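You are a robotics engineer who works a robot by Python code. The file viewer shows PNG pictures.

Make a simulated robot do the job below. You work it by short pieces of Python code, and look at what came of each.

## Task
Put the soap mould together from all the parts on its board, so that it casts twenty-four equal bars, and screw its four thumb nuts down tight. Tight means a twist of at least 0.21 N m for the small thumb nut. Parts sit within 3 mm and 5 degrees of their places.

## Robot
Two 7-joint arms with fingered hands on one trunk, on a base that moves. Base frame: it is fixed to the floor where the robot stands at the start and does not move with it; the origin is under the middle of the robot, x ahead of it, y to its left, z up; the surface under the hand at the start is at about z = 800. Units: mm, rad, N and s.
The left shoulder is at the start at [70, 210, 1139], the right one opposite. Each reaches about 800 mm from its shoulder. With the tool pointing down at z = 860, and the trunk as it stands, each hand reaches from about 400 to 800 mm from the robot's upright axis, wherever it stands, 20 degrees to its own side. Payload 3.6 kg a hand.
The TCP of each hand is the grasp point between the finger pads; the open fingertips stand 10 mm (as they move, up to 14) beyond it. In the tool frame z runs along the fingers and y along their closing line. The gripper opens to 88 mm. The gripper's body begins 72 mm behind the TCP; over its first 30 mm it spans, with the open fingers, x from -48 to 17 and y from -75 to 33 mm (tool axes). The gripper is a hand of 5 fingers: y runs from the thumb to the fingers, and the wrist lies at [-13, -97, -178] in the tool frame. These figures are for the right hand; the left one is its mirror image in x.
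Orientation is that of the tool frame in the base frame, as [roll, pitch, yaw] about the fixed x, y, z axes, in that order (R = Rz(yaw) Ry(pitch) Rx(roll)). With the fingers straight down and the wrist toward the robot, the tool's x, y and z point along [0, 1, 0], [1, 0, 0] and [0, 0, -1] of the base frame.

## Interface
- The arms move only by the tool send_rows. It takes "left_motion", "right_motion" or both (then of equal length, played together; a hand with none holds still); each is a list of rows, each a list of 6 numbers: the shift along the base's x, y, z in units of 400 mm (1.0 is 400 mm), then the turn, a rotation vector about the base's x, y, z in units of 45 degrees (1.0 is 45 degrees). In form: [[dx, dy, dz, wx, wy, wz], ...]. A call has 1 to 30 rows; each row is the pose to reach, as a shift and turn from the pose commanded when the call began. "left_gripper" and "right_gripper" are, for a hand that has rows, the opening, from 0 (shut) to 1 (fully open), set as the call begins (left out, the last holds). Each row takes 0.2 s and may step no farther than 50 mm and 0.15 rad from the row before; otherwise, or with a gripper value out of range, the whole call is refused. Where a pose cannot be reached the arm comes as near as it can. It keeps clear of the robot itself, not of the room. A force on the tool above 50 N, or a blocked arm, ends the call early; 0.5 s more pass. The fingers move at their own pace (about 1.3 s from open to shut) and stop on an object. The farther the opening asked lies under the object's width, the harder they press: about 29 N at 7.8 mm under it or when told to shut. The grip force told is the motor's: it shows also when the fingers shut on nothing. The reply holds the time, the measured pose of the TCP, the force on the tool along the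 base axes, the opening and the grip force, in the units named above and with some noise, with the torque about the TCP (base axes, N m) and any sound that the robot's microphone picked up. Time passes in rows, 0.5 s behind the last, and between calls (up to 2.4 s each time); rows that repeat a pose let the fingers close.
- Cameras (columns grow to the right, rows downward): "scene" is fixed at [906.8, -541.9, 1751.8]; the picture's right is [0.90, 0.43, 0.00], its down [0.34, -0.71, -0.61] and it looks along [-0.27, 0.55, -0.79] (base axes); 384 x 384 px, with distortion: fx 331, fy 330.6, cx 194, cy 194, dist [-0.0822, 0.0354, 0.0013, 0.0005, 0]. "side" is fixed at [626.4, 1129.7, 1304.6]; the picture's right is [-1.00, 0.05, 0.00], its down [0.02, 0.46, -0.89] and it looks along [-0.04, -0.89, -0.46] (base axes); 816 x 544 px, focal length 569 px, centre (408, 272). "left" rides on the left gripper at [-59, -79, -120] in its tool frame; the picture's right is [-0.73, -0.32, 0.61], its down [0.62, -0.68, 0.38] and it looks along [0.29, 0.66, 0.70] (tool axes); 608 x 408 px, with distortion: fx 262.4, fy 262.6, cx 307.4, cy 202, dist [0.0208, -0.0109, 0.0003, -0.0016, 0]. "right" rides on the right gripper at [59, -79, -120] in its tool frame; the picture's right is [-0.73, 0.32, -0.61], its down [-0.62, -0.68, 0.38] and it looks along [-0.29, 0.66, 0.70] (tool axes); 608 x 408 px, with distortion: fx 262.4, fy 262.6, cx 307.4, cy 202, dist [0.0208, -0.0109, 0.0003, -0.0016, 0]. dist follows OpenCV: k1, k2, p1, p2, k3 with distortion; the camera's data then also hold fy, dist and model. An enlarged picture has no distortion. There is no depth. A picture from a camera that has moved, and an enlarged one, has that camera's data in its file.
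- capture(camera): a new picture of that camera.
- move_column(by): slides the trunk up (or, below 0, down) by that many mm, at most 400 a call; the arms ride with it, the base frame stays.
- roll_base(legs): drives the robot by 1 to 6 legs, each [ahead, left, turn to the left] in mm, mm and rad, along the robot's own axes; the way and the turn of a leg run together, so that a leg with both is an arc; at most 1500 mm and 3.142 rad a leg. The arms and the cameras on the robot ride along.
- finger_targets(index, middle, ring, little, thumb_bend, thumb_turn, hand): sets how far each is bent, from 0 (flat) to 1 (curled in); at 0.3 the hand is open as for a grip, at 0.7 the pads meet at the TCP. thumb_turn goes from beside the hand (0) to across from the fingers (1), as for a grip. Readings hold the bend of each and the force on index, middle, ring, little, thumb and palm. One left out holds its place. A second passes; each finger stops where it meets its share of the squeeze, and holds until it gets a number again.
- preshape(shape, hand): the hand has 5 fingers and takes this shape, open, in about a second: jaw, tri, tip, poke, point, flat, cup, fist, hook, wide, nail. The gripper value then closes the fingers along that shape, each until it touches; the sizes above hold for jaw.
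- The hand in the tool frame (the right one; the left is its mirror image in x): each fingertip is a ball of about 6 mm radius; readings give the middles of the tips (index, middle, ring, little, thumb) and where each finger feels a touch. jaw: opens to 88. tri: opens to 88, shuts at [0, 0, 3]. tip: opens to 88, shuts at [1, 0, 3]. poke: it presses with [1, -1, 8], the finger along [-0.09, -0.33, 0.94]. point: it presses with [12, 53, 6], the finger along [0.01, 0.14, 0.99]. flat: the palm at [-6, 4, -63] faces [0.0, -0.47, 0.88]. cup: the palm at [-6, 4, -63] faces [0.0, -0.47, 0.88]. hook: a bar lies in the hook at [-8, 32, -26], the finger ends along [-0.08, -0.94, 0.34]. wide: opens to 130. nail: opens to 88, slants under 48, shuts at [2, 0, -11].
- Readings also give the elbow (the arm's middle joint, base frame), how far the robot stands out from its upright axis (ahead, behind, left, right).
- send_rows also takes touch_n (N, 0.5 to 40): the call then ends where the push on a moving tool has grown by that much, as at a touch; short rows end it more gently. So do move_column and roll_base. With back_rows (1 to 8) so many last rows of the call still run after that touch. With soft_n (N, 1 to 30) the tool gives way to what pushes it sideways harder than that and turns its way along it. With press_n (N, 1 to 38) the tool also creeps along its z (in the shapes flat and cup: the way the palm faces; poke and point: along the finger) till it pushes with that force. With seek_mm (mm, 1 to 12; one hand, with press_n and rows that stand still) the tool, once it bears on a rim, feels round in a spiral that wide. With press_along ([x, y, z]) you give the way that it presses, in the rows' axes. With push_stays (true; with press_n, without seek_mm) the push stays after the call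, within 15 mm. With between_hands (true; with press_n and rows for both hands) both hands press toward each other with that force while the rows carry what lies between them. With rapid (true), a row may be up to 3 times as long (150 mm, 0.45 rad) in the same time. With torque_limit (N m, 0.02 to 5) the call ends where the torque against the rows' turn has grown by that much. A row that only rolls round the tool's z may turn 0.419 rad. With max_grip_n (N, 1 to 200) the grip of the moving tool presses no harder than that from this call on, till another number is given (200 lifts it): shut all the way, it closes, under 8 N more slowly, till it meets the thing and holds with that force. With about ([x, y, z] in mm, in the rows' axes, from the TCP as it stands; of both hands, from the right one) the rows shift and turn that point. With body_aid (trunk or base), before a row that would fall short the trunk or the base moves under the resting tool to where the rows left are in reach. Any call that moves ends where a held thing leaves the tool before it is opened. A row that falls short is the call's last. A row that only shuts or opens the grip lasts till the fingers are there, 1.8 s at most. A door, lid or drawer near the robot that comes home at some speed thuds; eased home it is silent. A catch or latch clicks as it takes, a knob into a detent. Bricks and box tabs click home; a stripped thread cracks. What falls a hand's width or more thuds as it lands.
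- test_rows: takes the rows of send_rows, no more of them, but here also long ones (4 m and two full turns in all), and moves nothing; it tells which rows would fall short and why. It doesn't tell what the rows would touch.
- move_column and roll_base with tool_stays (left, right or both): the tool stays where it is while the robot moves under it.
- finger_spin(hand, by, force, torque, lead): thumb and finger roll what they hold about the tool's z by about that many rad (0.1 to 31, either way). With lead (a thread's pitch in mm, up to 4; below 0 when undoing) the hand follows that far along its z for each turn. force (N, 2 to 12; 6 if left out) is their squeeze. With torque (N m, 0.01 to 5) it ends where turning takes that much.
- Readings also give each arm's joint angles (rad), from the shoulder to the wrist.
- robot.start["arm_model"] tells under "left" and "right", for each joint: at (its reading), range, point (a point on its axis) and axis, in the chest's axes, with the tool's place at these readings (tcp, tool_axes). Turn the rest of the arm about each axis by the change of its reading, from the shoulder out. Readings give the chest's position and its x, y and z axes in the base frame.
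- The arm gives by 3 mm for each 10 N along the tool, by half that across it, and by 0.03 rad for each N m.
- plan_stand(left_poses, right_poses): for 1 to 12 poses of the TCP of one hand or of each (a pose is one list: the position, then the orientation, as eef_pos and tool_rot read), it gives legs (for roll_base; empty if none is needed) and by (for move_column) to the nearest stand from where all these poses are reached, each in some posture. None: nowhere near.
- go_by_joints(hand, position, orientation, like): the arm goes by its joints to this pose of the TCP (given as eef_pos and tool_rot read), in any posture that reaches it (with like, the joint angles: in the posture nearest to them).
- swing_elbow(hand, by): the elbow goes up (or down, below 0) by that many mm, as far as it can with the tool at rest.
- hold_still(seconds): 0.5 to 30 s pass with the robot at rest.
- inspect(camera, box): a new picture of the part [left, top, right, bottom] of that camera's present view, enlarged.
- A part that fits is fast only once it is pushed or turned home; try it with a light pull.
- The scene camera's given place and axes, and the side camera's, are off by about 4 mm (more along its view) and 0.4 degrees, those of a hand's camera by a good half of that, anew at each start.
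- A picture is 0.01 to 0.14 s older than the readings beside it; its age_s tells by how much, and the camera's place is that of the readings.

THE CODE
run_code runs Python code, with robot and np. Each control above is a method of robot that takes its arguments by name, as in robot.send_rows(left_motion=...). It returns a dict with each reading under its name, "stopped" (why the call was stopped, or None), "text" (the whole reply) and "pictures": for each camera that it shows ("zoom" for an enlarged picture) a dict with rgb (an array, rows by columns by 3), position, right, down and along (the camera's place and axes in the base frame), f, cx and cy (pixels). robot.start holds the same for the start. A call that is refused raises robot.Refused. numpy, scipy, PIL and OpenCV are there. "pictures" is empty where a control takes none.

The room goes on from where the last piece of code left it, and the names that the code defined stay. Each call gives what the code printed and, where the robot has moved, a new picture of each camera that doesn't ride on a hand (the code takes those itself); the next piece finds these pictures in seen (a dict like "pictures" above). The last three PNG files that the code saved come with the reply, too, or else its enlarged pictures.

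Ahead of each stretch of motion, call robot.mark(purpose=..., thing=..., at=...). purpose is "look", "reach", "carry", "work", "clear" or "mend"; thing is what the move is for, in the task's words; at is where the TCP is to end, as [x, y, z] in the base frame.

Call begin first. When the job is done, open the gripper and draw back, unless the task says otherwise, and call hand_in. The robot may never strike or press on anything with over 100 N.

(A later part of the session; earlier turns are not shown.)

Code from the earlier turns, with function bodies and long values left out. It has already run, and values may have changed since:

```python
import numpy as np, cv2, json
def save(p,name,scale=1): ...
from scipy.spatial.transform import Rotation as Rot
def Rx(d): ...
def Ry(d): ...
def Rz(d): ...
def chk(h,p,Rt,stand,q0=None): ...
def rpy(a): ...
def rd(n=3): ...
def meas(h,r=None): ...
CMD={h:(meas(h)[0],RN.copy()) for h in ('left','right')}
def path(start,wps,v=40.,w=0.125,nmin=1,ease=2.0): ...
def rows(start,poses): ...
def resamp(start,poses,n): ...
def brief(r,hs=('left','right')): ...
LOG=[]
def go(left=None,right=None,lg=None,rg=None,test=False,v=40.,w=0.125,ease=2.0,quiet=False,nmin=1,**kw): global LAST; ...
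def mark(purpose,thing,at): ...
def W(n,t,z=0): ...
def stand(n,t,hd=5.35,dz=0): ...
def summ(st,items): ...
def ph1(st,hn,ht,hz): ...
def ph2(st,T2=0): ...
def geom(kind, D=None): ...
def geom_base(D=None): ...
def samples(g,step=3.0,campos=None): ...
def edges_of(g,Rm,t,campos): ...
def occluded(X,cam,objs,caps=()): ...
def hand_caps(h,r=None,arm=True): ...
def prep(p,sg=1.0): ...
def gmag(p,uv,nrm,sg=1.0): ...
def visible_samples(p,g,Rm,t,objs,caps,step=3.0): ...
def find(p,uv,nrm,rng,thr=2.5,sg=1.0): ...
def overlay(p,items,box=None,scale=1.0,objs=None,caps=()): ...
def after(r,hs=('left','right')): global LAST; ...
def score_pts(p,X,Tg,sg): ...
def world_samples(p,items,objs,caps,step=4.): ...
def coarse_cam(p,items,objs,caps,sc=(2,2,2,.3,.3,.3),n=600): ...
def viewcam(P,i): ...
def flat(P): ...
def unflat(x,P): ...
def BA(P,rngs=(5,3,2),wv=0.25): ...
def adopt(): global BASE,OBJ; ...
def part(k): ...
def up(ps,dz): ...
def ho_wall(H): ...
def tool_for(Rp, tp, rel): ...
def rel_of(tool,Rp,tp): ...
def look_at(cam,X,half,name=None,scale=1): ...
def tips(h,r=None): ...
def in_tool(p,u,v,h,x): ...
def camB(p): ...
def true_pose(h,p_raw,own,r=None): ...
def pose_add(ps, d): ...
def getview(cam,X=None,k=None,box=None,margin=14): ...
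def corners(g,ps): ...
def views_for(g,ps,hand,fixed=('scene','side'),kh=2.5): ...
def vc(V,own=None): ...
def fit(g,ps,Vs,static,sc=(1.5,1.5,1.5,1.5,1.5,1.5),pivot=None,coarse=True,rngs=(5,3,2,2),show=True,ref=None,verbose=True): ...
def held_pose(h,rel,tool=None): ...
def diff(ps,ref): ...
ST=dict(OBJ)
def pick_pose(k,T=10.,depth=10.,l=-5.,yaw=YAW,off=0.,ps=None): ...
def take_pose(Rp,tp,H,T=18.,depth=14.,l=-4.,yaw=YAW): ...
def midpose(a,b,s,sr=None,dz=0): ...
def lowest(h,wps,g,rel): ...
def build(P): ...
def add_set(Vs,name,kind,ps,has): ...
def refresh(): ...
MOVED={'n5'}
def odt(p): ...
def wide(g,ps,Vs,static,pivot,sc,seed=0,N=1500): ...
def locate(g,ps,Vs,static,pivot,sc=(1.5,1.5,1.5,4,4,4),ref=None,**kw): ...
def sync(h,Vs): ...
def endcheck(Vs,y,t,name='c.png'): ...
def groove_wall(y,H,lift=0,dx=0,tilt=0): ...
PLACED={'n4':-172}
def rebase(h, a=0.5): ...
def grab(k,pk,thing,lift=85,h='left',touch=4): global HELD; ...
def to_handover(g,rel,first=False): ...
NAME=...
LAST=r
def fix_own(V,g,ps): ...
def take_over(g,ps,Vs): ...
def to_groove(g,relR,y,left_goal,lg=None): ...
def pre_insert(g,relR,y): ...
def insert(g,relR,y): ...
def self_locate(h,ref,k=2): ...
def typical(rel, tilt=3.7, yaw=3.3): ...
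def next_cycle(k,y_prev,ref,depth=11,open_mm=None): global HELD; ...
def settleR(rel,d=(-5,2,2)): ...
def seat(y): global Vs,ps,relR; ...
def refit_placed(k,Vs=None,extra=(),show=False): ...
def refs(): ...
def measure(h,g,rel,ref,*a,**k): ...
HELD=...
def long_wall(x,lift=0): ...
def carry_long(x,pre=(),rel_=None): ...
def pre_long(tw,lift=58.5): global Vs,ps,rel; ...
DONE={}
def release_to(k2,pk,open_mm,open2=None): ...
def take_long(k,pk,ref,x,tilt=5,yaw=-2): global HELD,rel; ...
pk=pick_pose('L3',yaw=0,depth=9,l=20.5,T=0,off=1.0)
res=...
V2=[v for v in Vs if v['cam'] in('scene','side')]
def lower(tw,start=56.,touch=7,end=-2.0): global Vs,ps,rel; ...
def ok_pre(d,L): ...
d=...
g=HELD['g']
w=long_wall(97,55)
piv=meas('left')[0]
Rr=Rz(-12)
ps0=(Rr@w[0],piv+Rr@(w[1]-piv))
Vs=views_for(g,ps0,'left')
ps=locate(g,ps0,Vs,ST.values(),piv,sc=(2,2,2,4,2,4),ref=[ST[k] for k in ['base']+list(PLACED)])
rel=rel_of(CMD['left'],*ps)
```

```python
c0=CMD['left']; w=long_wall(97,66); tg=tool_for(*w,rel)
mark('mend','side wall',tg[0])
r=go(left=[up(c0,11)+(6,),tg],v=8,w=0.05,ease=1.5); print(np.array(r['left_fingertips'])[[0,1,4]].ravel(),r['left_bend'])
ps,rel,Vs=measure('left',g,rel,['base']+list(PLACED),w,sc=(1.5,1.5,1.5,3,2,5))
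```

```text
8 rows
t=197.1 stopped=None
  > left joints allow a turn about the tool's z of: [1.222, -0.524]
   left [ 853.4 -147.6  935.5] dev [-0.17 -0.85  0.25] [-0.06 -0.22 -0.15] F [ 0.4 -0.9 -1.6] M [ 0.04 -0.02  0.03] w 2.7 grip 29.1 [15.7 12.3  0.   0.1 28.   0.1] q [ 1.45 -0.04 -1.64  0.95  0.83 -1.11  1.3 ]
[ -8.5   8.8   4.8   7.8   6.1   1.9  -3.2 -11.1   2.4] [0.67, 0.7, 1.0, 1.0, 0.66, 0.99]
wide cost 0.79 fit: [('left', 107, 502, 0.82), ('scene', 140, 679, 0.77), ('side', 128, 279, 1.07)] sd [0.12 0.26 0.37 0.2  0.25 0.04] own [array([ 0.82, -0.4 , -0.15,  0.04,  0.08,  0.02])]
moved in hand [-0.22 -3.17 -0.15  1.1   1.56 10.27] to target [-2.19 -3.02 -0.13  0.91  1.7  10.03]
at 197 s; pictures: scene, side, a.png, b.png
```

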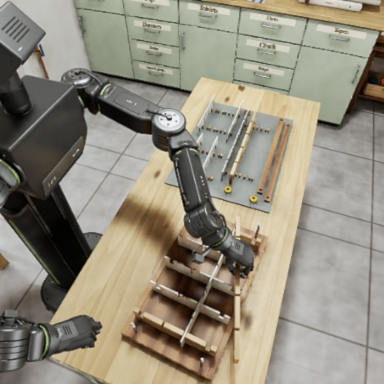

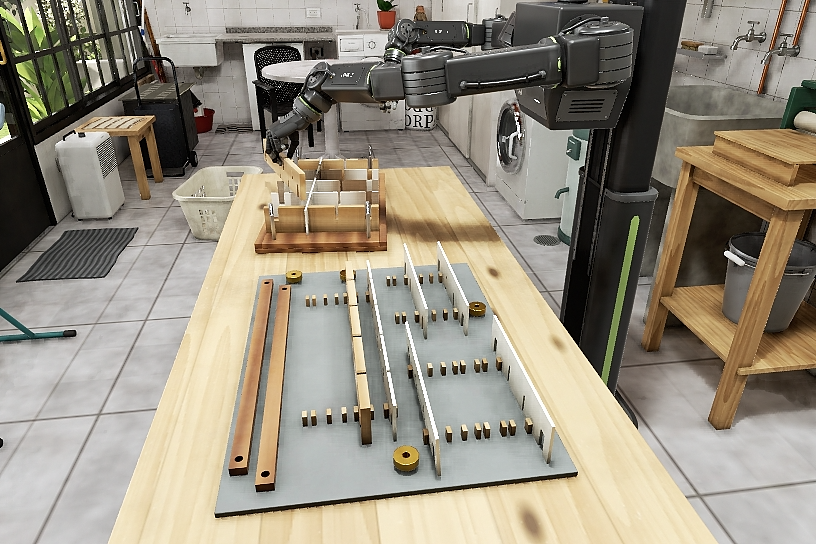

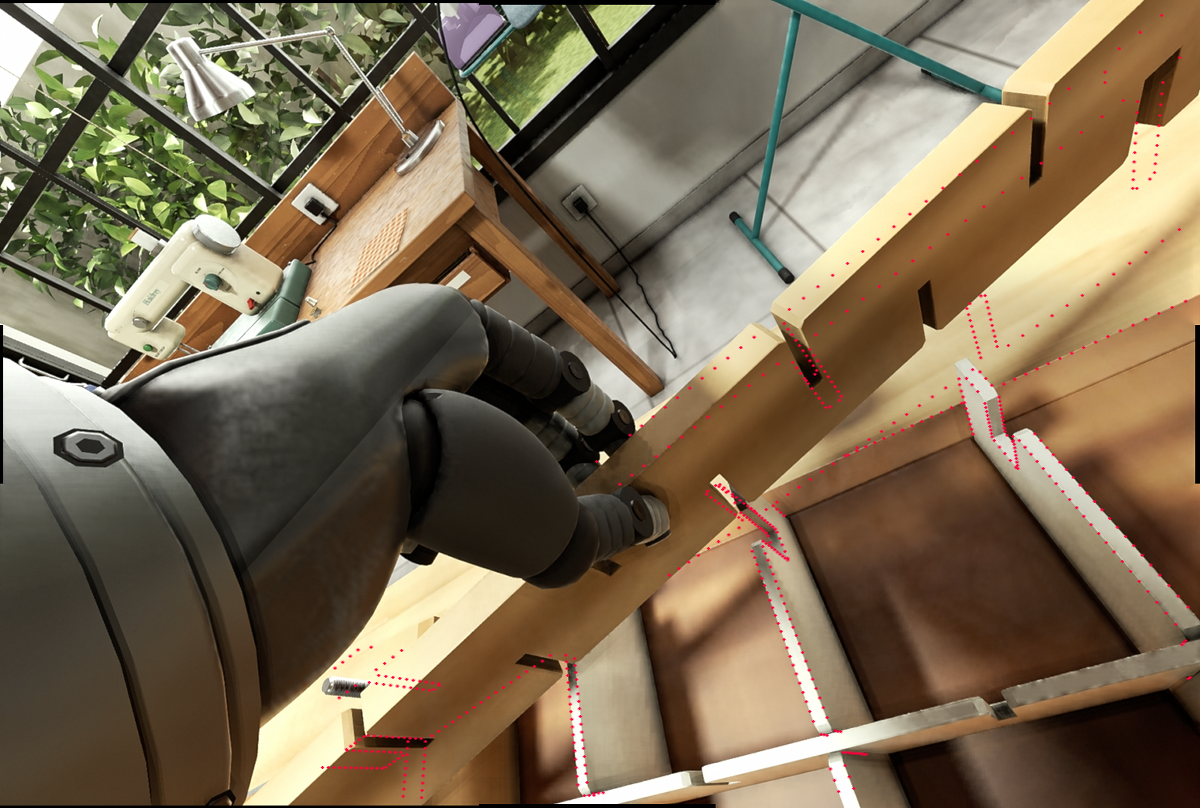

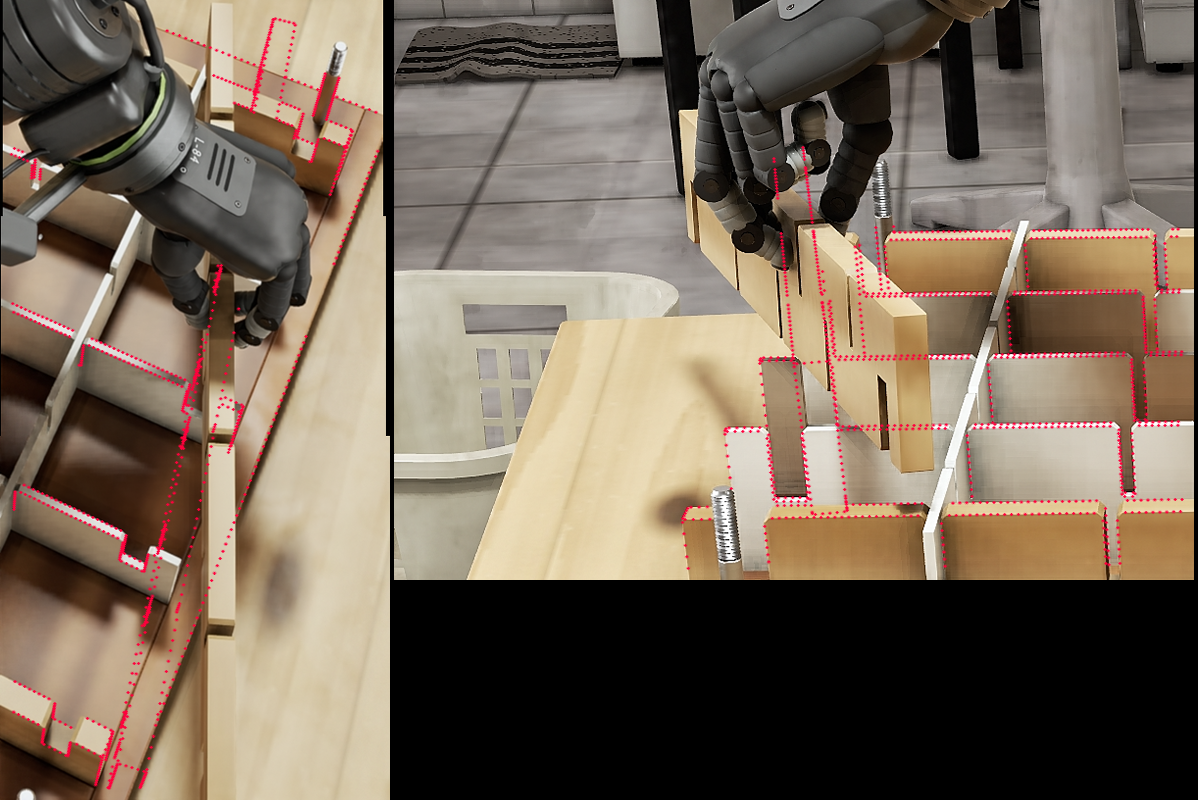

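```python
def quick_yaw(h,g,rel0,cands=(-20,-10,0,10,20),k=1.5):
    V=getview(h,box=[0,0,608,408],k=k); piv=meas(h)[0]; best=None; base0=held_pose(h,rel0)
    for a in cands:
        Rr=Rz(a); p0=(Rr@base0[0],piv+Rr@(base0[1]-piv)); p1,c=wide(g,p0,[V],[],piv,(1.2,1.2,1.2,2,2,3),N=900)
        if best is None or c<best[0]: best=(c,p1)
    rl=rel_of(meas(h),*best[1]); R_=rl[0]
    print('cost %.2f in-hand yaw %.1f pitch %.1f tilt %.1f'%(best[0],-np.degrees(np.arcsin(R_[1,0])),np.degrees(np.arcsin(R_[2,0])),np.degrees(np.arcsin(R_[2,1]))),rl[1]); return rl
rel_nom=(np.array([[1,0,0],[0,-1,0],[0,0,-1.]]),np.array([-20,-1,-9.]))
quick_yaw('left',g,rel_nom,(-10,0,10))
mark('mend','side wall',CMD['left'][0])
for i in range(2):
    r=robot.hold_still(seconds=0.5); LAST=r; LOG.append(r)
    print(r['time_s'],np.array(r['left_fingertips'])[[0,1,4]].ravel(),r['left_bend'],r['left_wrist_torque'],r['left_finger forces'])
    rl=quick_yaw('left',g,rel_nom,(-10,0,10))
save(robot.capture(camera='left')['pictures']['left'],'a.png',1.5)
```

```text
cost 0.20 in-hand yaw 11.0 pitch -7.1 tilt -0.6 [-23.17   2.92  -5.95]
197.6 [ -8.6   9.5   3.2   7.8   6.1   1.9  -3.2 -11.1   2.4] [0.67, 0.7, 1.0, 1.0, 0.66, 0.99] [0.05, 0.02, 0.04] [14.4, 13.1, 0.1, 0.1, 27.8, 0.0]
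cost 0.22 in-hand yaw 11.0 pitch -7.5 tilt -0.9 [-22.96   3.11  -5.68]
198.1 [ -8.6   9.5   3.2   8.2   5.5   2.3  -2.  -10.7   2. ] [0.66, 0.7, 1.0, 1.0, 0.66, 1.0] [0.05, -0.01, -0.01] [15.4, 13.0, 0.0, 0.1, 28.5, 0.1]
cost 0.21 in-hand yaw 9.8 pitch -8.7 tilt -0.6 [-22.57   2.84  -5.17]
at 198 s; pictures: scene, side, a.png
```

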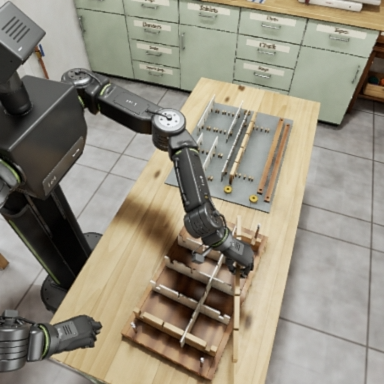

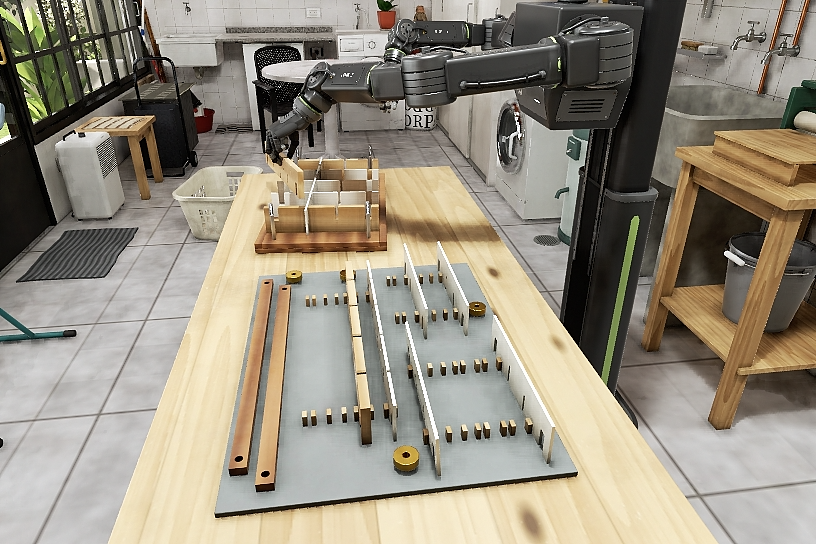

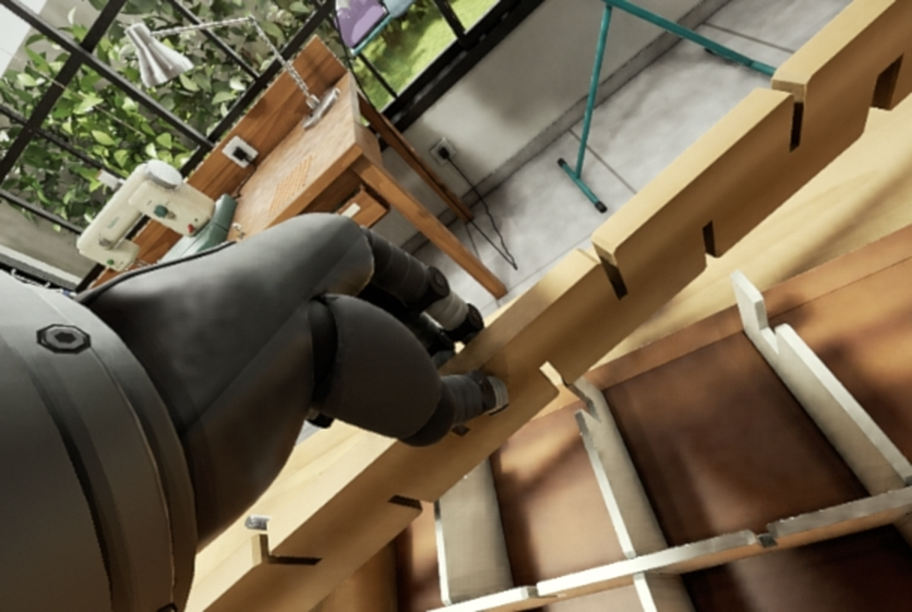

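```python
for c in ('left','scene','side','right'): print(c,[robot.capture(camera=c)['pictures'][c]['age_s'] for _ in range(3)])
ps0=held_pose('left',rl); Vs=views_for(g,ps0,'left')+[getview('right',box=[0,0,608,408],k=2)]
ps=locate(g,ps0,Vs[:3],ST.values(),meas('left')[0],sc=(1.5,1.5,1.5,2,2,2),ref=[ST[k] for k in ['base']+list(PLACED)]); print(diff(ps,long_wall(97)))
for V in Vs[:3]:
    p1=fit(g,ps,[V],ST.values(),pivot=meas('left')[0],sc=(.2,.2,.2,.5,.5,1),coarse=False,show=False,verbose=False,ref=[ST[k] for k in ['base']+list(PLACED)]); print(V['cam'],diff(p1,ps))
print(corners(g,ps).round(0)); print(LAST['left_touch'])
```

```text
left [0.038, 0.038, 0.038]
scene [0.078, 0.078, 0.078]
side [0.062, 0.062, 0.062]
right [0.017, 0.017, 0.017]
wide cost 0.24 fit: [('left', 519, 541, 0.27), ('scene', 665, 711, 0.46), ('side', 619, 651, 0.19)] sd [0.06 0.12 0.12 0.05 0.1  0.02] own [array([ 0.91, -0.21, -0.2 ,  0.03,  0.06,  0.  ])]
[-3.45 -5.45 62.66 -1.98 -4.86 19.89]
left [-0.02 -0.11  0.09 -0.07  0.02  0.02]
scene [ 0.09 -0.   -0.17  0.14  0.07  0.02]
side [-0.02  0.04 -0.13  0.02 -0.06 -0.03]
[[ 932. -349.  927.]
 [ 933. -345.  872.]
 [ 921. -354.  927.]
 [ 922. -349.  871.]
 [ 799.   14.  957.]
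 [ 800.   19.  902.]
 [ 787.   10.  957.]
 [ 788.   15.  901.]]
[[-8.3, 5.7, 3.2], [8.0, 2.6, 2.4], None, None, [-2.6, -7.0, 3.2]]
at 198 s; pictures: a.png, b.png
```

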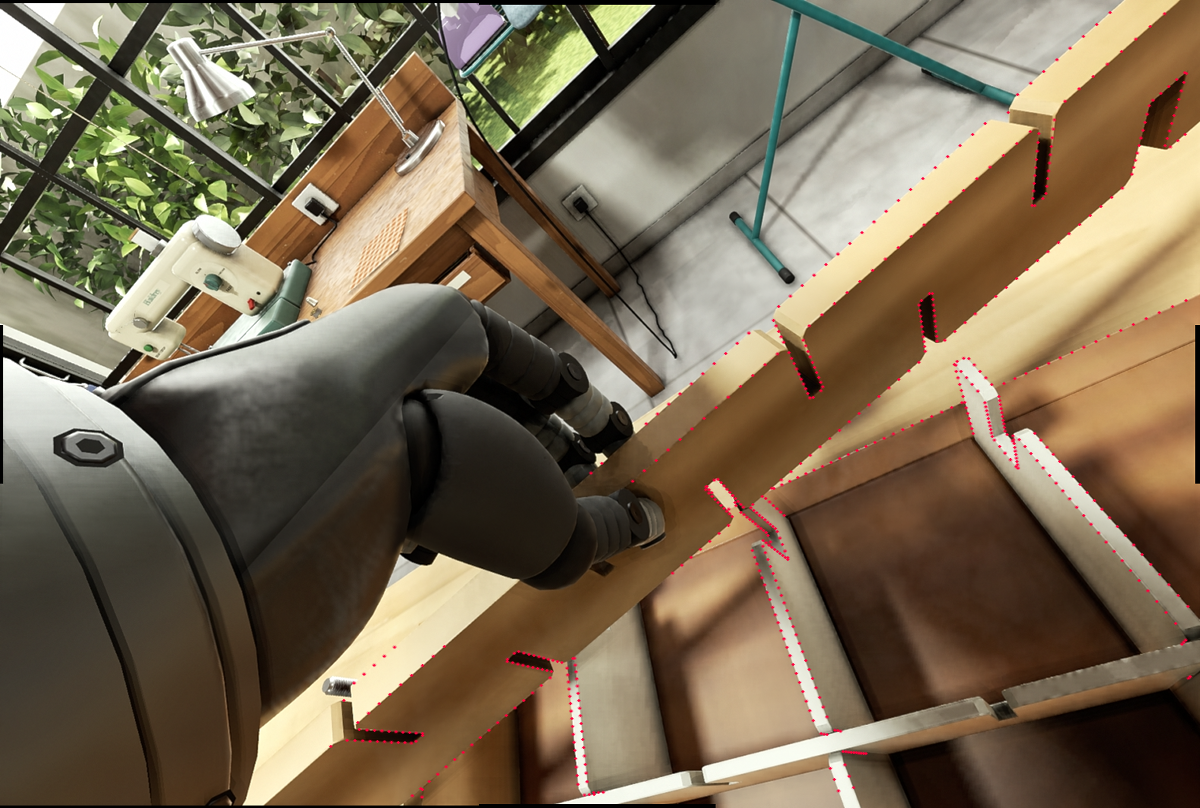

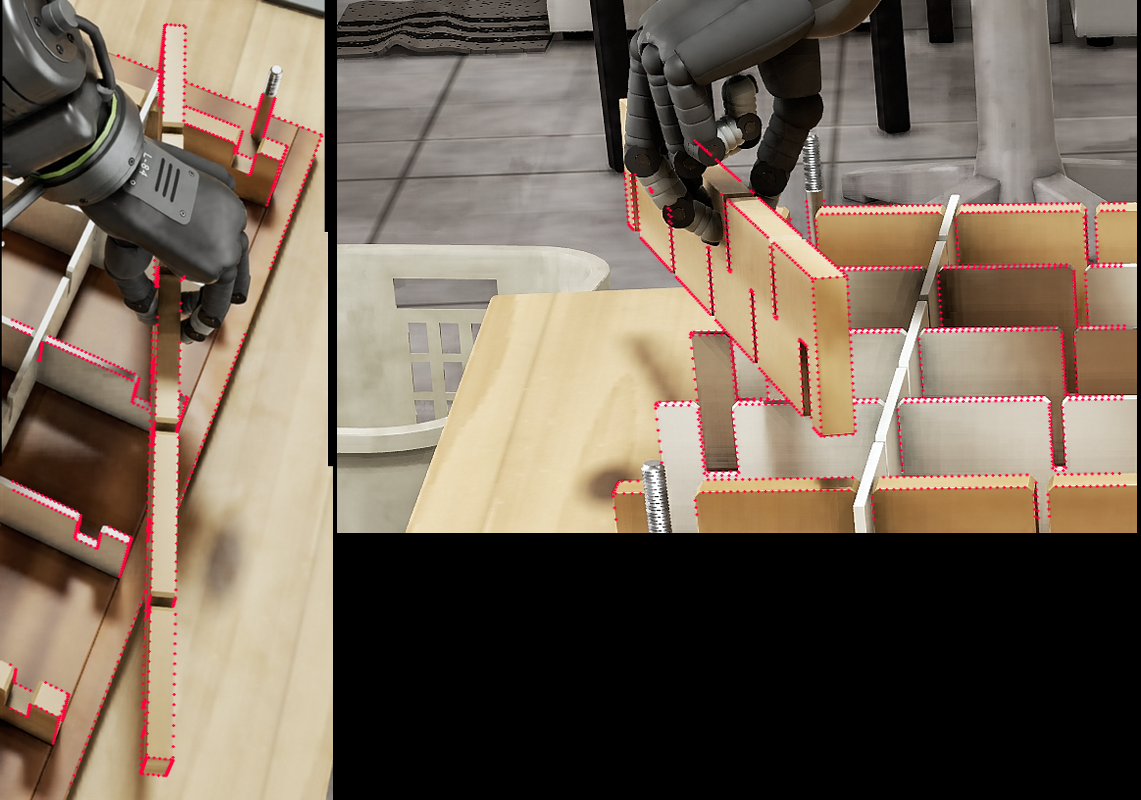

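```python
sync('left',Vs); rel=rel_of(CMD['left'],*ps); CMD['right']=meas('right')
def pitched(w,deg,about=20.):
    c=w[1]+w[0]@[about,0,0]; Rr=w[0]@Ry(deg)@w[0].T; return Rr@w[0],c+Rr@(w[1]-c)
w=pitched(long_wall(97,69),2.5); tg=tool_for(*w,rel)
gR=pick_pose(None,T=0,depth=8,l=-146,yaw=0,ps=long_wall(97,69))
wl=[midpose(CMD['left'],tg,0.9,0.3),tg]
c0=CMD['left']; Rp=ps[0]@Ry(5)@ps[0].T; wl=[(c0[0]+[0,0,4],Rp@c0[1]),tg]
print(np.array([corners(g,held_pose('left',rel,p))[[1,5],2] for p in path(CMD['left'],wl,w=0.035)]).round(0).T)
wr=[(up(gR,60)[0]+[-90,-60,0],midpose(CMD['right'],gR,0.7)[1]),up(gR,45)]
r=go(left=wl,right=wr,test=True)
if 'every row' in r['text']:
    mark('mend','side wall',tg[0])
    r=go(left=wl,right=wr,rg=45/88,w=0.09); print(np.array(r['left_fingertips'])[[0,1,4]].ravel())
    rl=quick_yaw('left',g,rel,(-20,-10,0))
    ps,rel,Vs=measure('left',g,rl,['base']+list(PLACED),long_wall(97),sc=(1.5,1.5,1.5,2,2,2))
```

```text
[[874. 881. 889. 894. 895. 896. 897. 897. 898. 899. 900. 900. 901. 902.
  902.]
 [901. 898. 893. 891. 890. 890. 889. 889. 888. 888. 887. 887. 886. 885.
  885.]]
11 rows; right hand would fall short: row 7, 8, 9, 10, 11 (row 7: joint 2, 7 at its end (1 is at the shoulder); short by 11.0 mm and 0.052 rad; another posture of the arm reaches the last pose; with body_aid the robot looks for a place from which the rows are in reach)
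left fingertips at the last pose, as now bent (base frame): [[862.0, -154.0, 938.0], [862.0, -138.0, 937.0], [854.0, -112.0, 990.0], [854.0, -102.0, 992.0], [844.0, -144.0, 938.0]]
right fingertips at the last pose, as now bent (base frame): [[874.0, -303.0, 982.0], [874.0, -318.0, 982.0], [849.0, -332.0, 1033.0], [848.0, -341.0, 1038.0], [833.0, -311.0, 983.0]]
at 198 s; pictures: scene, side
```

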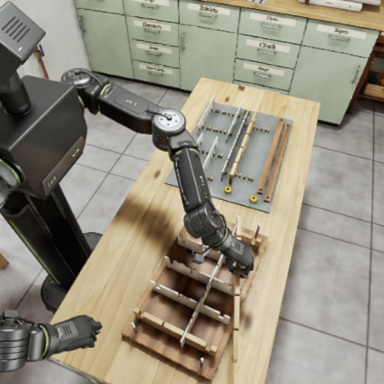

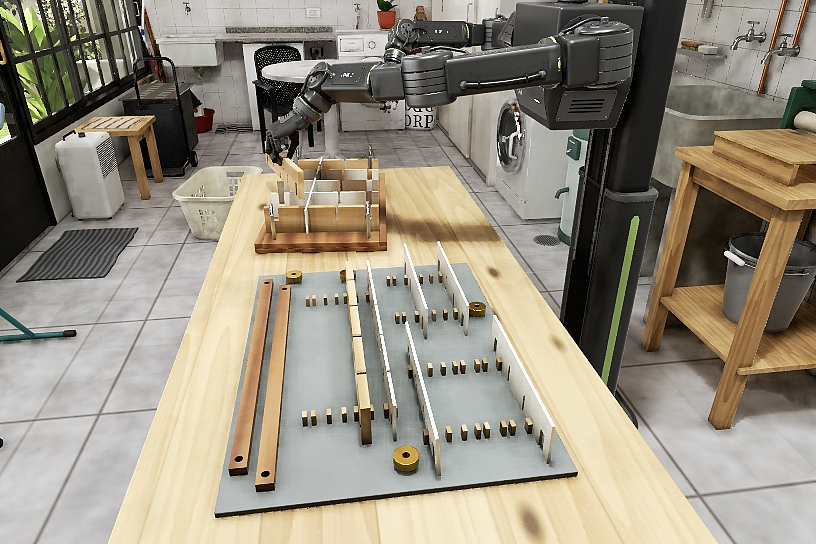

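```python
w=pitched(long_wall(97,70),1.5); tg=tool_for(*w,rel); wl=[(c0[0]+[0,0,4],Rp@c0[1]),tg]
mark('mend','side wall',tg[0])
r=go(left=wl,w=0.05,ease=3.0); print(np.array(r['left_fingertips'])[[0,1,4]].ravel())
rl=quick_yaw('left',g,rel,(-20,-10,0))
ps,rel,Vs=measure('left',g,rl,['base']+list(PLACED),long_wall(97),sc=(1.5,1.5,1.5,2,2,2))
```

```text
12 rows
t=201.2 stopped=None
  > left joints allow a turn about the tool's z of: [0.873, -0.873]
   left [ 855.7 -143.   941.9] dev [0.44 2.17 1.13] [0.45 0.17 0.07] F [-0.1 -0.1 -1.6] M [0.01 0.   0.  ] w 3.1 grip 28.9 [23.1  5.9  0.1  0.1 28.6  0.1] q [ 1.42  0.08 -1.55  0.98  1.07 -0.86  0.84]
[ -6.8   9.6   4.2   7.3  -1.2  -1.2 -14.6  -6.    0.9]
cost 0.83 in-hand yaw 14.0 pitch -8.2 tilt 2.1 [-24.51   5.16  -6.29]
wide cost 0.89 fit: [('left', 67, 552, 1.22), ('scene', 209, 636, 1.06), ('side', 257, 681, 1.12)] sd [0.15 0.3  0.37 0.13 0.26 0.04] own [array([-0.12, -0.29, -0.8 ,  0.05,  0.05,  0.01])]
moved in hand [-0.32 -1.7  -0.97 -2.27 -0.24  3.37] to target [-0.65 -3.82 73.02 -4.35  1.3   7.7 ]
at 201 s; pictures: scene, side, a.png, b.png
```

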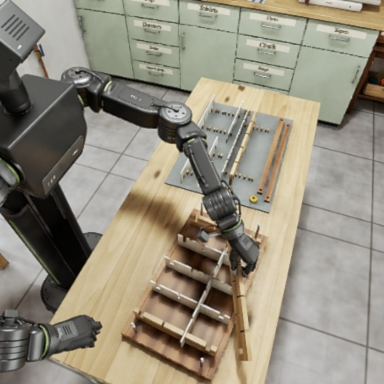

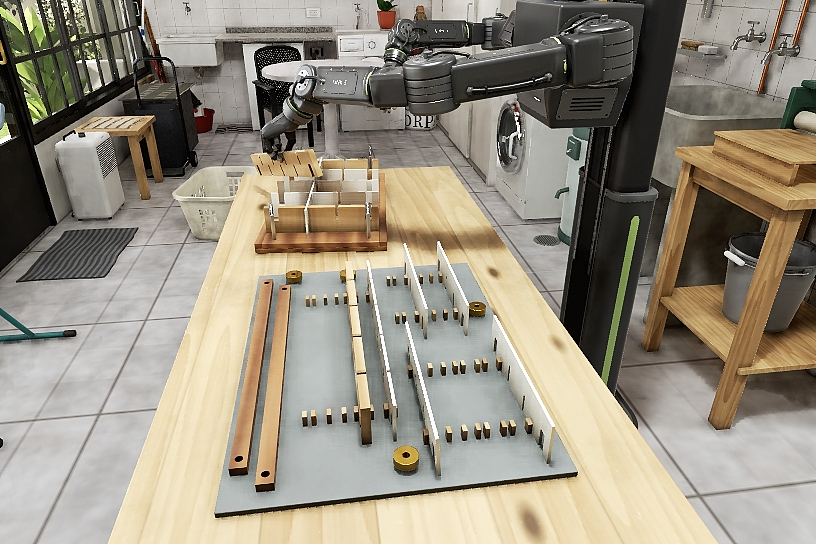

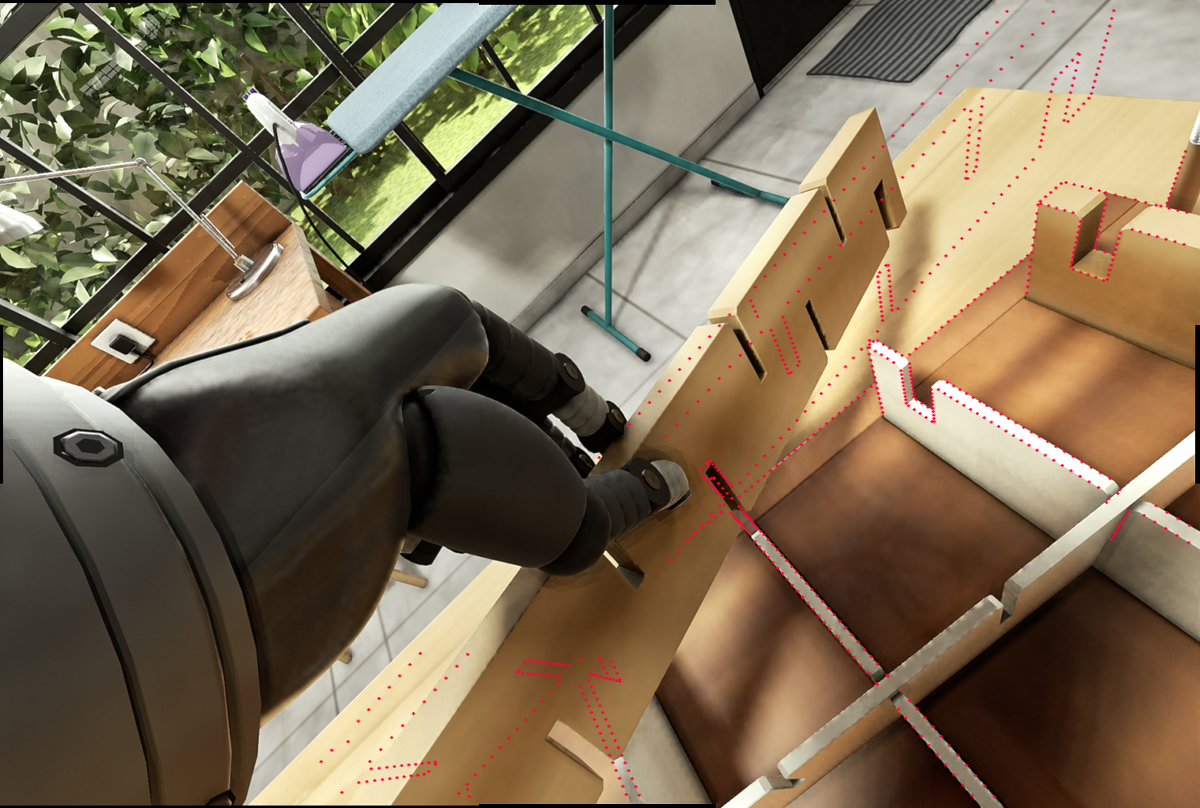

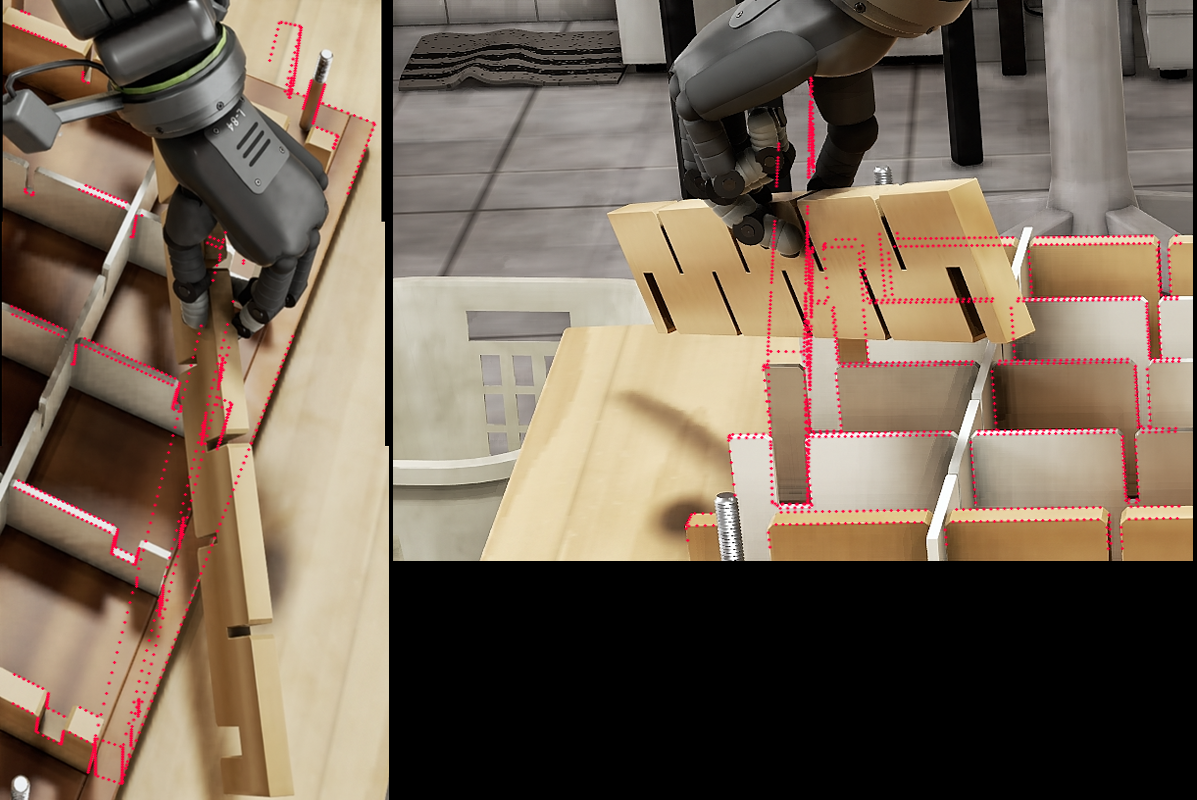

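```python
print(LAST['left_touch'],LAST['left_bend'])
piv=meas('left')[0]; best=None
w0=long_wall(97,70)
Vs=[getview('left',box=[0,0,608,408],k=2),getview('scene',box=[190,220,290,375],k=5),getview('side',box=[235,135,340,200],k=6)]
for a in (22,28,34):
  for pt in (-6,-12):
    for tl in (8,20):
        Rr=Rz(a)@w0[0]@Ry(pt)@Rx(tl)@w0[0].T; p0=(Rr@w0[0],piv+Rr@(w0[1]-piv))
        p1,c=wide(g,p0,Vs,[],piv,(3,3,3,4,3,3),N=600)
        if best is None or c<best[0]: best=(c,p1)
    if best[0]<0.35: break
print(best[0])
ps=locate(g,best[1],Vs,ST.values(),piv,sc=(1,1,1,1.5,1,1),ref=[ST[k] for k in ['base']+list(PLACED)]); print(diff(ps,long_wall(97)))
for V in Vs[:3]:
    p1=fit(g,ps,[V],ST.values(),pivot=meas('left')[0],sc=(.2,.2,.2,.5,.5,1),coarse=False,show=False,verbose=False,ref=[ST[k] for k in ['base']+list(PLACED)]); print(V['cam'],V['p'].get('age_s'),diff(p1,ps))
print(corners(g,ps).round(0)); print('tips in part frame',(tips('left')[[0,1,4]]-ps[1])@ps[0])
sync('left',Vs); rel=rel_of(CMD['left'],*ps); print(rel)
```

```text
[[-8.5, 9.0, 3.4], [5.8, -4.0, -0.7], None, None, [-11.3, -4.4, 1.6]] [0.65, 0.73, 1.0, 1.0, 0.68, 0.93]
0.4511629224827176
wide cost 0.40 fit: [('left', 544, 557, 0.36), ('scene', 513, 530, 0.28), ('side', 427, 787, 1.18)] sd [0.1  0.11 0.12 0.09 0.14 0.06] own [array([-0.17, -0.72, -0.85,  0.  ,  0.02,  0.08])]
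[ -2.8  -13.12  68.69  15.76 -10.23  30.59]
left None [ 0.09 -0.64 -0.86  0.21  0.37 -0.24]
scene None [ 0.06 -0.16 -0.18  0.1   0.07 -0.08]
side None [ 0.    0.38  0.05 -1.37 -0.08  0.15]
[[ 965. -330.  900.]
 [ 948. -325.  848.]
 [ 955. -336.  903.]
 [ 938. -331.  850.]
 [ 779.   -2.  993.]
 [ 763.    3.  940.]
 [ 770.   -8.  995.]
 [ 753.   -3.  943.]]
tips in part frame [[ 14.16  -8.29 -10.82]
 [ 32.61  -9.5  -12.48]
 [ 19.33   8.67 -11.76]]
(array([[ 0.7 , -0.69, -0.2 ],
       [-0.6 , -0.72,  0.35],
       [-0.38, -0.13, -0.91]]), array([-24.06,  16.14,  -0.62]))
at 201 s; pictures: a.png, b.png
```

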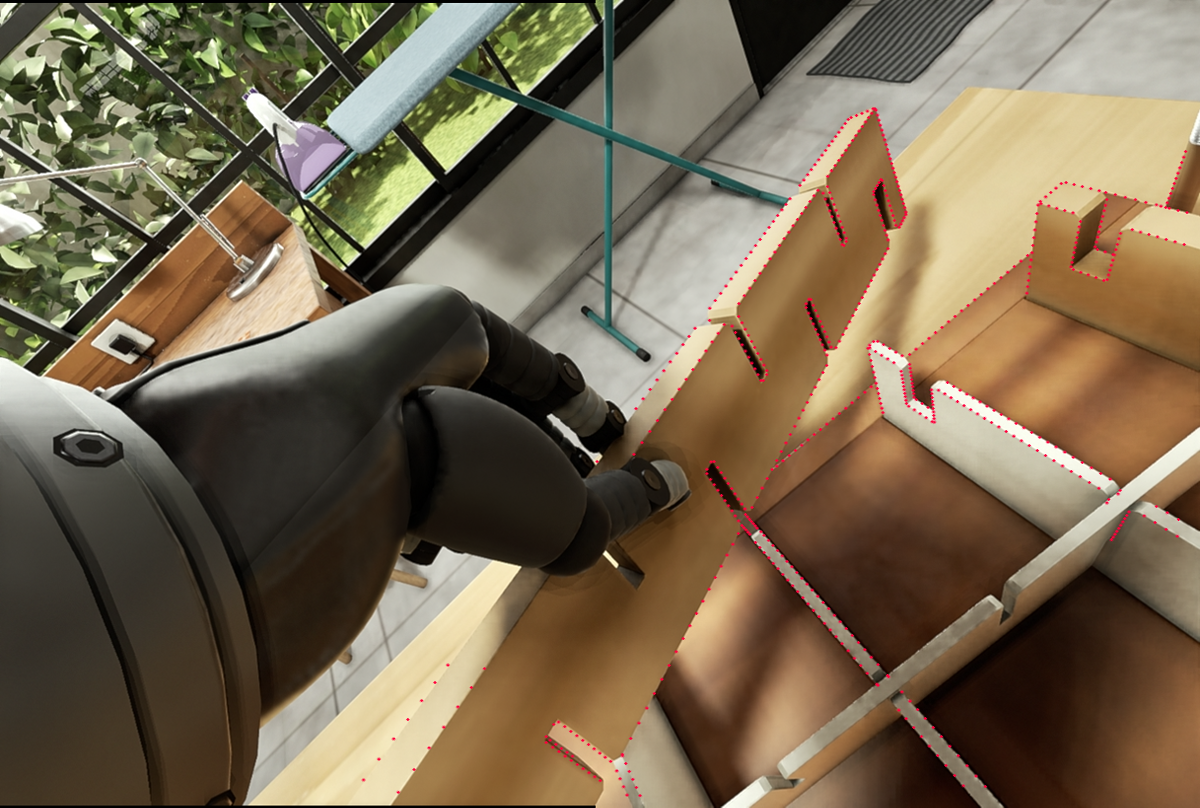

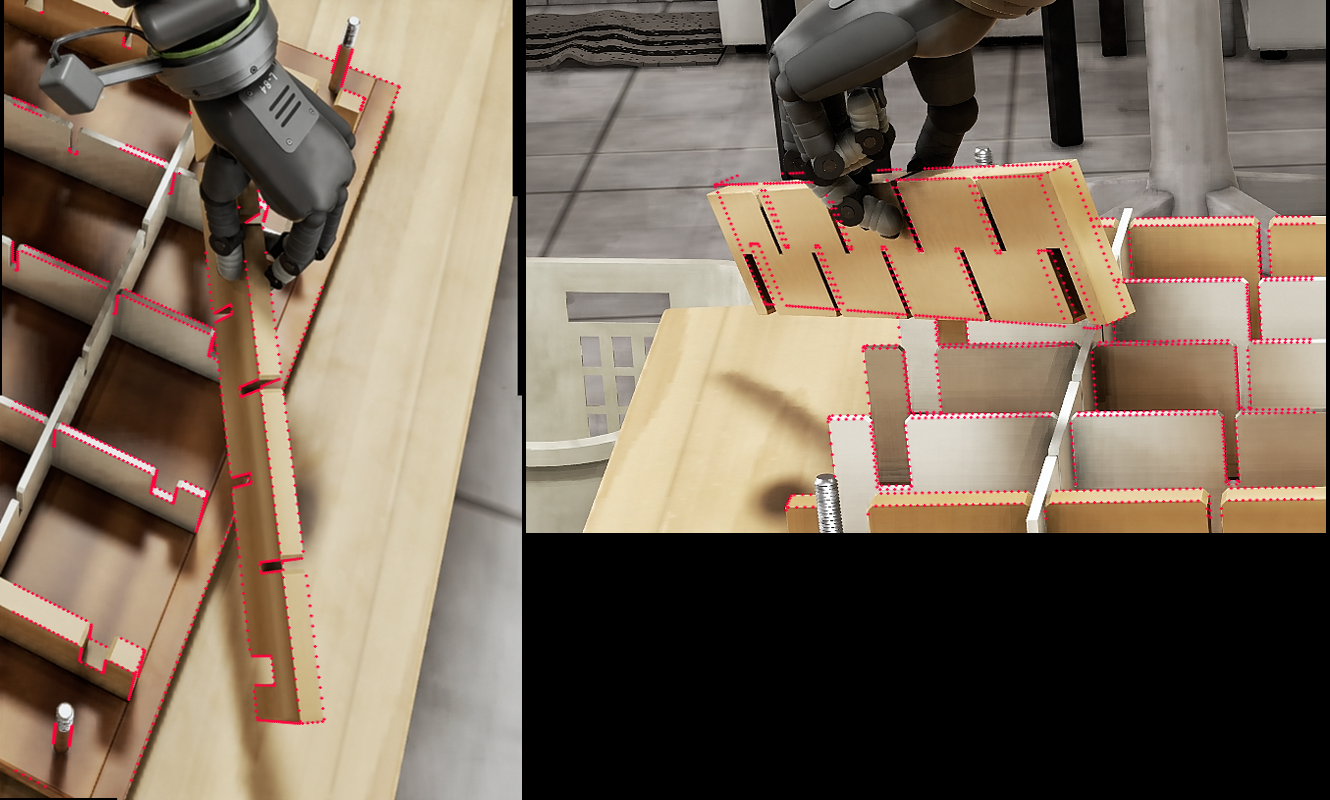

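```python
Vs4=Vs+[getview('right',box=[0,0,608,408],k=2.5)]
rf=[ST[k] for k in ['base']+list(PLACED)]
for V in Vs4:
    age=robot.capture(camera=V['cam'])['pictures'][V['cam']]['age_s']
    p1,c=wide(g,ps,[V],ST.values(),piv,(.3,.3,.3,1.5,1.5,2.5),N=2000)
    p1=fit(g,p1,[V],ST.values(),pivot=piv,sc=(.1,.1,.1,1,1,1),coarse=False,show=False,verbose=False,ref=rf,rngs=(6,4,3,2))
    print(V['cam'],age,'cost %.2f'%c,diff(p1,ps))
save(overlay(vc(Vs4[3]),[(g,)+p1]+rf,None,1.0,caps=Vs4[3]['caps']),'a.png')
for r in LOG[-9:]: print(r['time_s'],np.array(r['left_fingertips'])[[0,1,4]].ravel(),np.array(r['left_finger forces'])[[0,1,4]],r['left_wrist_torque'],r['left_force'])
```

```text
left 0.039 cost 0.18 [ 0.17 -0.48 -0.71  0.16  0.34 -0.2 ]
scene 0.046 cost 0.27 [ 0.06 -0.15 -0.14  0.1   0.07 -0.08]
side 0.097 cost 0.24 [-0.04 -0.82 -1.3  -0.03 -0.45  1.27]
right 0.018 cost 0.50 [ 0.43  0.7  -0.71 -0.83  0.82 -0.48]
184.9 [ -7.4  16.1   3.3   6.6  15.7   3.2   0.  -17.8   1.9] [0.1 0.  0.4] [0.02, 0.02, 0.0] [0.4, 0.6, -0.4]
186.4 [-6.8  9.6  3.3  6.7  9.2  3.1  0.  -8.4  2.2] [14.3 14.3 28.6] [-0.03, -0.02, -0.05] [0.4, 0.3, 0.6]
192.2 [-6.8  9.6  3.3  6.7  8.1  2.7  0.  -8.4  2.2] [13.5 14.2 27.6] [0.05, 0.0, 0.02] [-0.2, 0.6, -1.9]
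193.6 [-6.8  9.6  3.3  6.7  8.1  2.7  0.  -8.4  2.2] [13.6 14.2 27.7] [0.08, 0.02, 0.01] [-0.9, -0.1, -1.6]
195.1 [-5.8  6.6  2.6  8.4  8.5  2.5  3.9 -9.5  2.2] [13.  16.3 29.3] [-0.01, 0.02, -0.06] [0.1, -1.4, -0.1]
197.1 [ -8.5   8.8   4.8   7.8   6.1   1.9  -3.2 -11.1   2.4] [15.7 12.3 28. ] [0.04, -0.02, 0.03] [0.4, -0.9, -1.6]
197.6 [ -8.6   9.5   3.2   7.8   6.1   1.9  -3.2 -11.1   2.4] [14.4 13.1 27.8] [0.05, 0.02, 0.04] [-0.2, -0.5, -1.8]
198.1 [ -8.6   9.5   3.2   8.2   5.5   2.3  -2.  -10.7   2. ] [15.4 13.  28.5] [0.05, -0.01, -0.01] [-1.1, 0.2, -2.2]
201.2 [ -6.8   9.6   4.2   7.3  -1.2  -1.2 -14.6  -6.    0.9] [23.1  5.9 28.6] [0.01, 0.0, 0.0] [-0.1, -0.1, -1.6]
at 201 s; pictures: a.png
```

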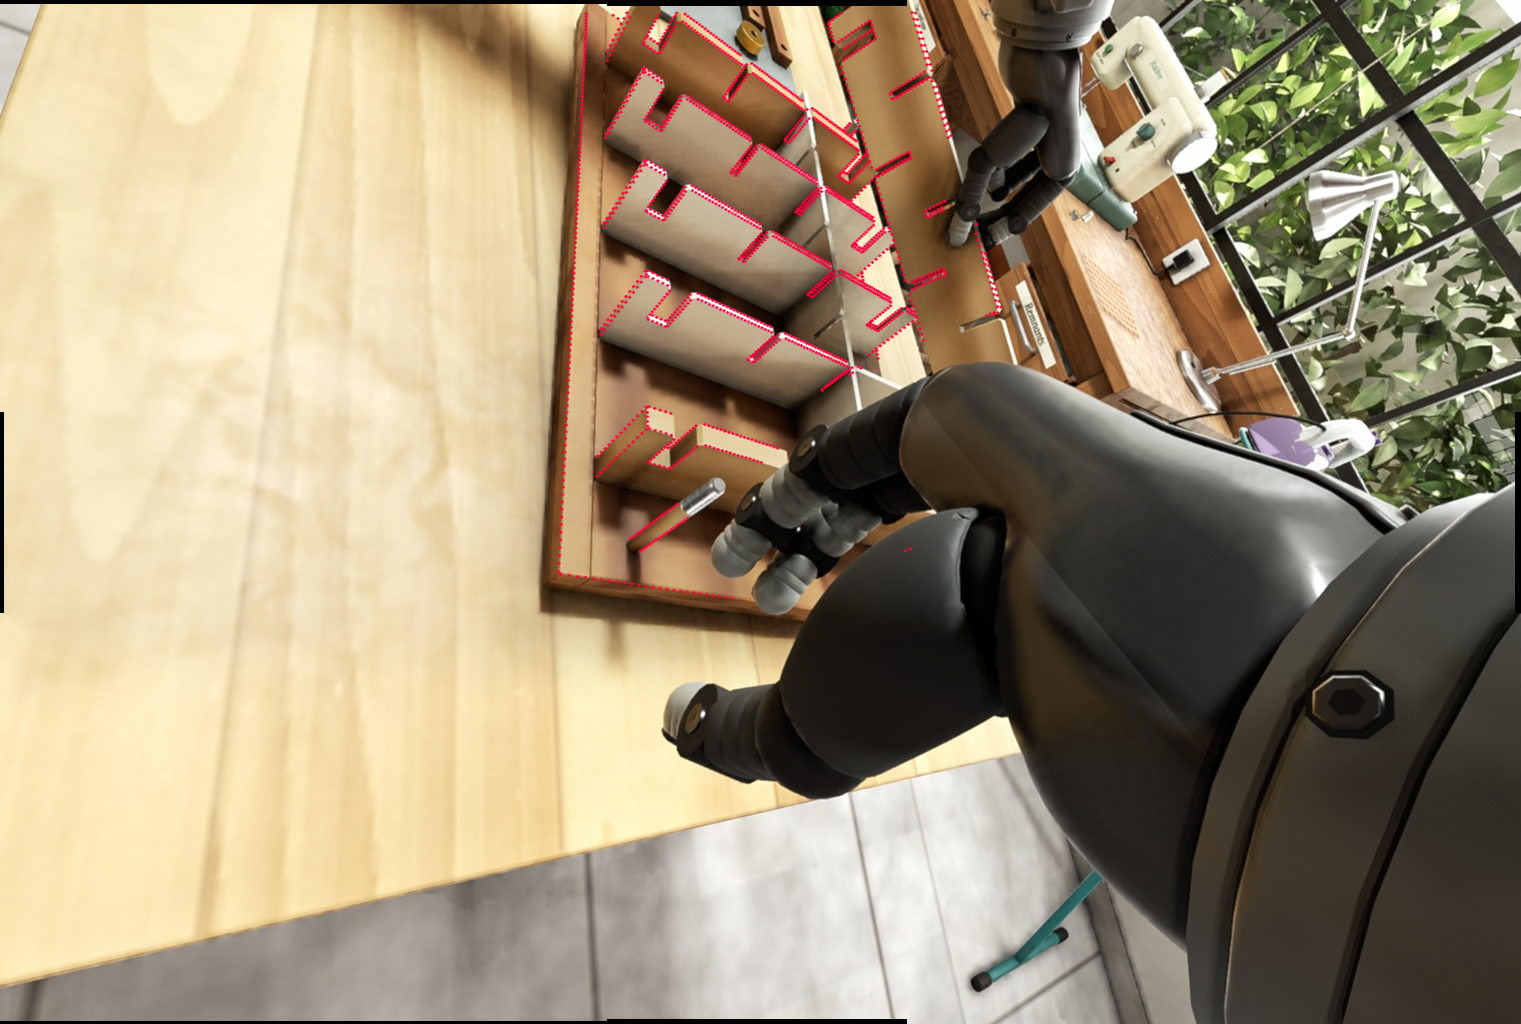

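```python
c0=CMD['left']; tg=(c0[0]+[0,0,38],Rz(8)@c0[1])
mark('mend','side wall',tg[0])
r=go(left=[tg],v=10,w=0.03,ease=2.0,max_grip_n=15); print(np.array(r['left_fingertips'])[[0,1,4]].ravel(),r['left_bend'])
def rel_from_tips(h,t_part,r=None):
    # pose of the part in the tool from the three tips, given where they touch it
    r=r or LAST; A=np.array(t_part); B=np.array(r[h+'_fingertips'])[[0,1,4]]
    Rr=Rot.align_vectors(B-B.mean(0),A-A.mean(0))[0].as_matrix(); return Rr,B.mean(0)-Rr@A.mean(0)
TP=np.array([[14,-9,-11.2],[29.5,-9.5,-12.5],[20,9,-11.5]])
rl=rel_from_tips('left',TP); print(rl)
ps,rel,Vs=measure('left',g,rl,['base']+list(PLACED),long_wall(97),sc=(2,2,2,5,5,5))
```

```text
7 rows
t=203.3 stopped=None
  > left joints allow a turn about the tool's z of: [1.047, -0.873]
   left [ 854.7 -143.5  977.7] dev [-0.78 -0.18 -2.96] [-0.14 -0.26  0.08] F [ 0.3  0.  -1.4] M [-0.02 -0.01  0.  ] w 5.1 grip 15.4 [ 4.6  8.2  0.3  0.1 13.   0.1] q [ 1.48  0.08 -1.54  1.04  1.   -0.99  1.04]
[ -7.7   5.7   3.    8.4   9.5   4.    6.9 -10.8   0.9] [0.7, 0.66, 1.0, 1.0, 0.66, 1.0]
(array([[ 0.94,  0.35, -0.05],
       [ 0.35, -0.93,  0.11],
       [-0.01, -0.12, -0.99]]), array([-16.75,  -7.62,  -9.26]))
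wide cost 0.77 fit: [('left', 30, 320, 1.21), ('scene', 201, 279, 0.99), ('side', 102, 784, 1.27)] sd [0.15 0.35 0.34 0.2  0.46 0.07] own [array([ 0.42, -0.6 , -0.56,  0.02, -0.03, -0.02])]
moved in hand [ 1.2  -3.84 -2.83  9.87 -3.68  8.59] to target [  6.81   4.23 107.6   11.98   1.65 -14.85]
at 203 s; pictures: scene, side, a.png, b.png
```

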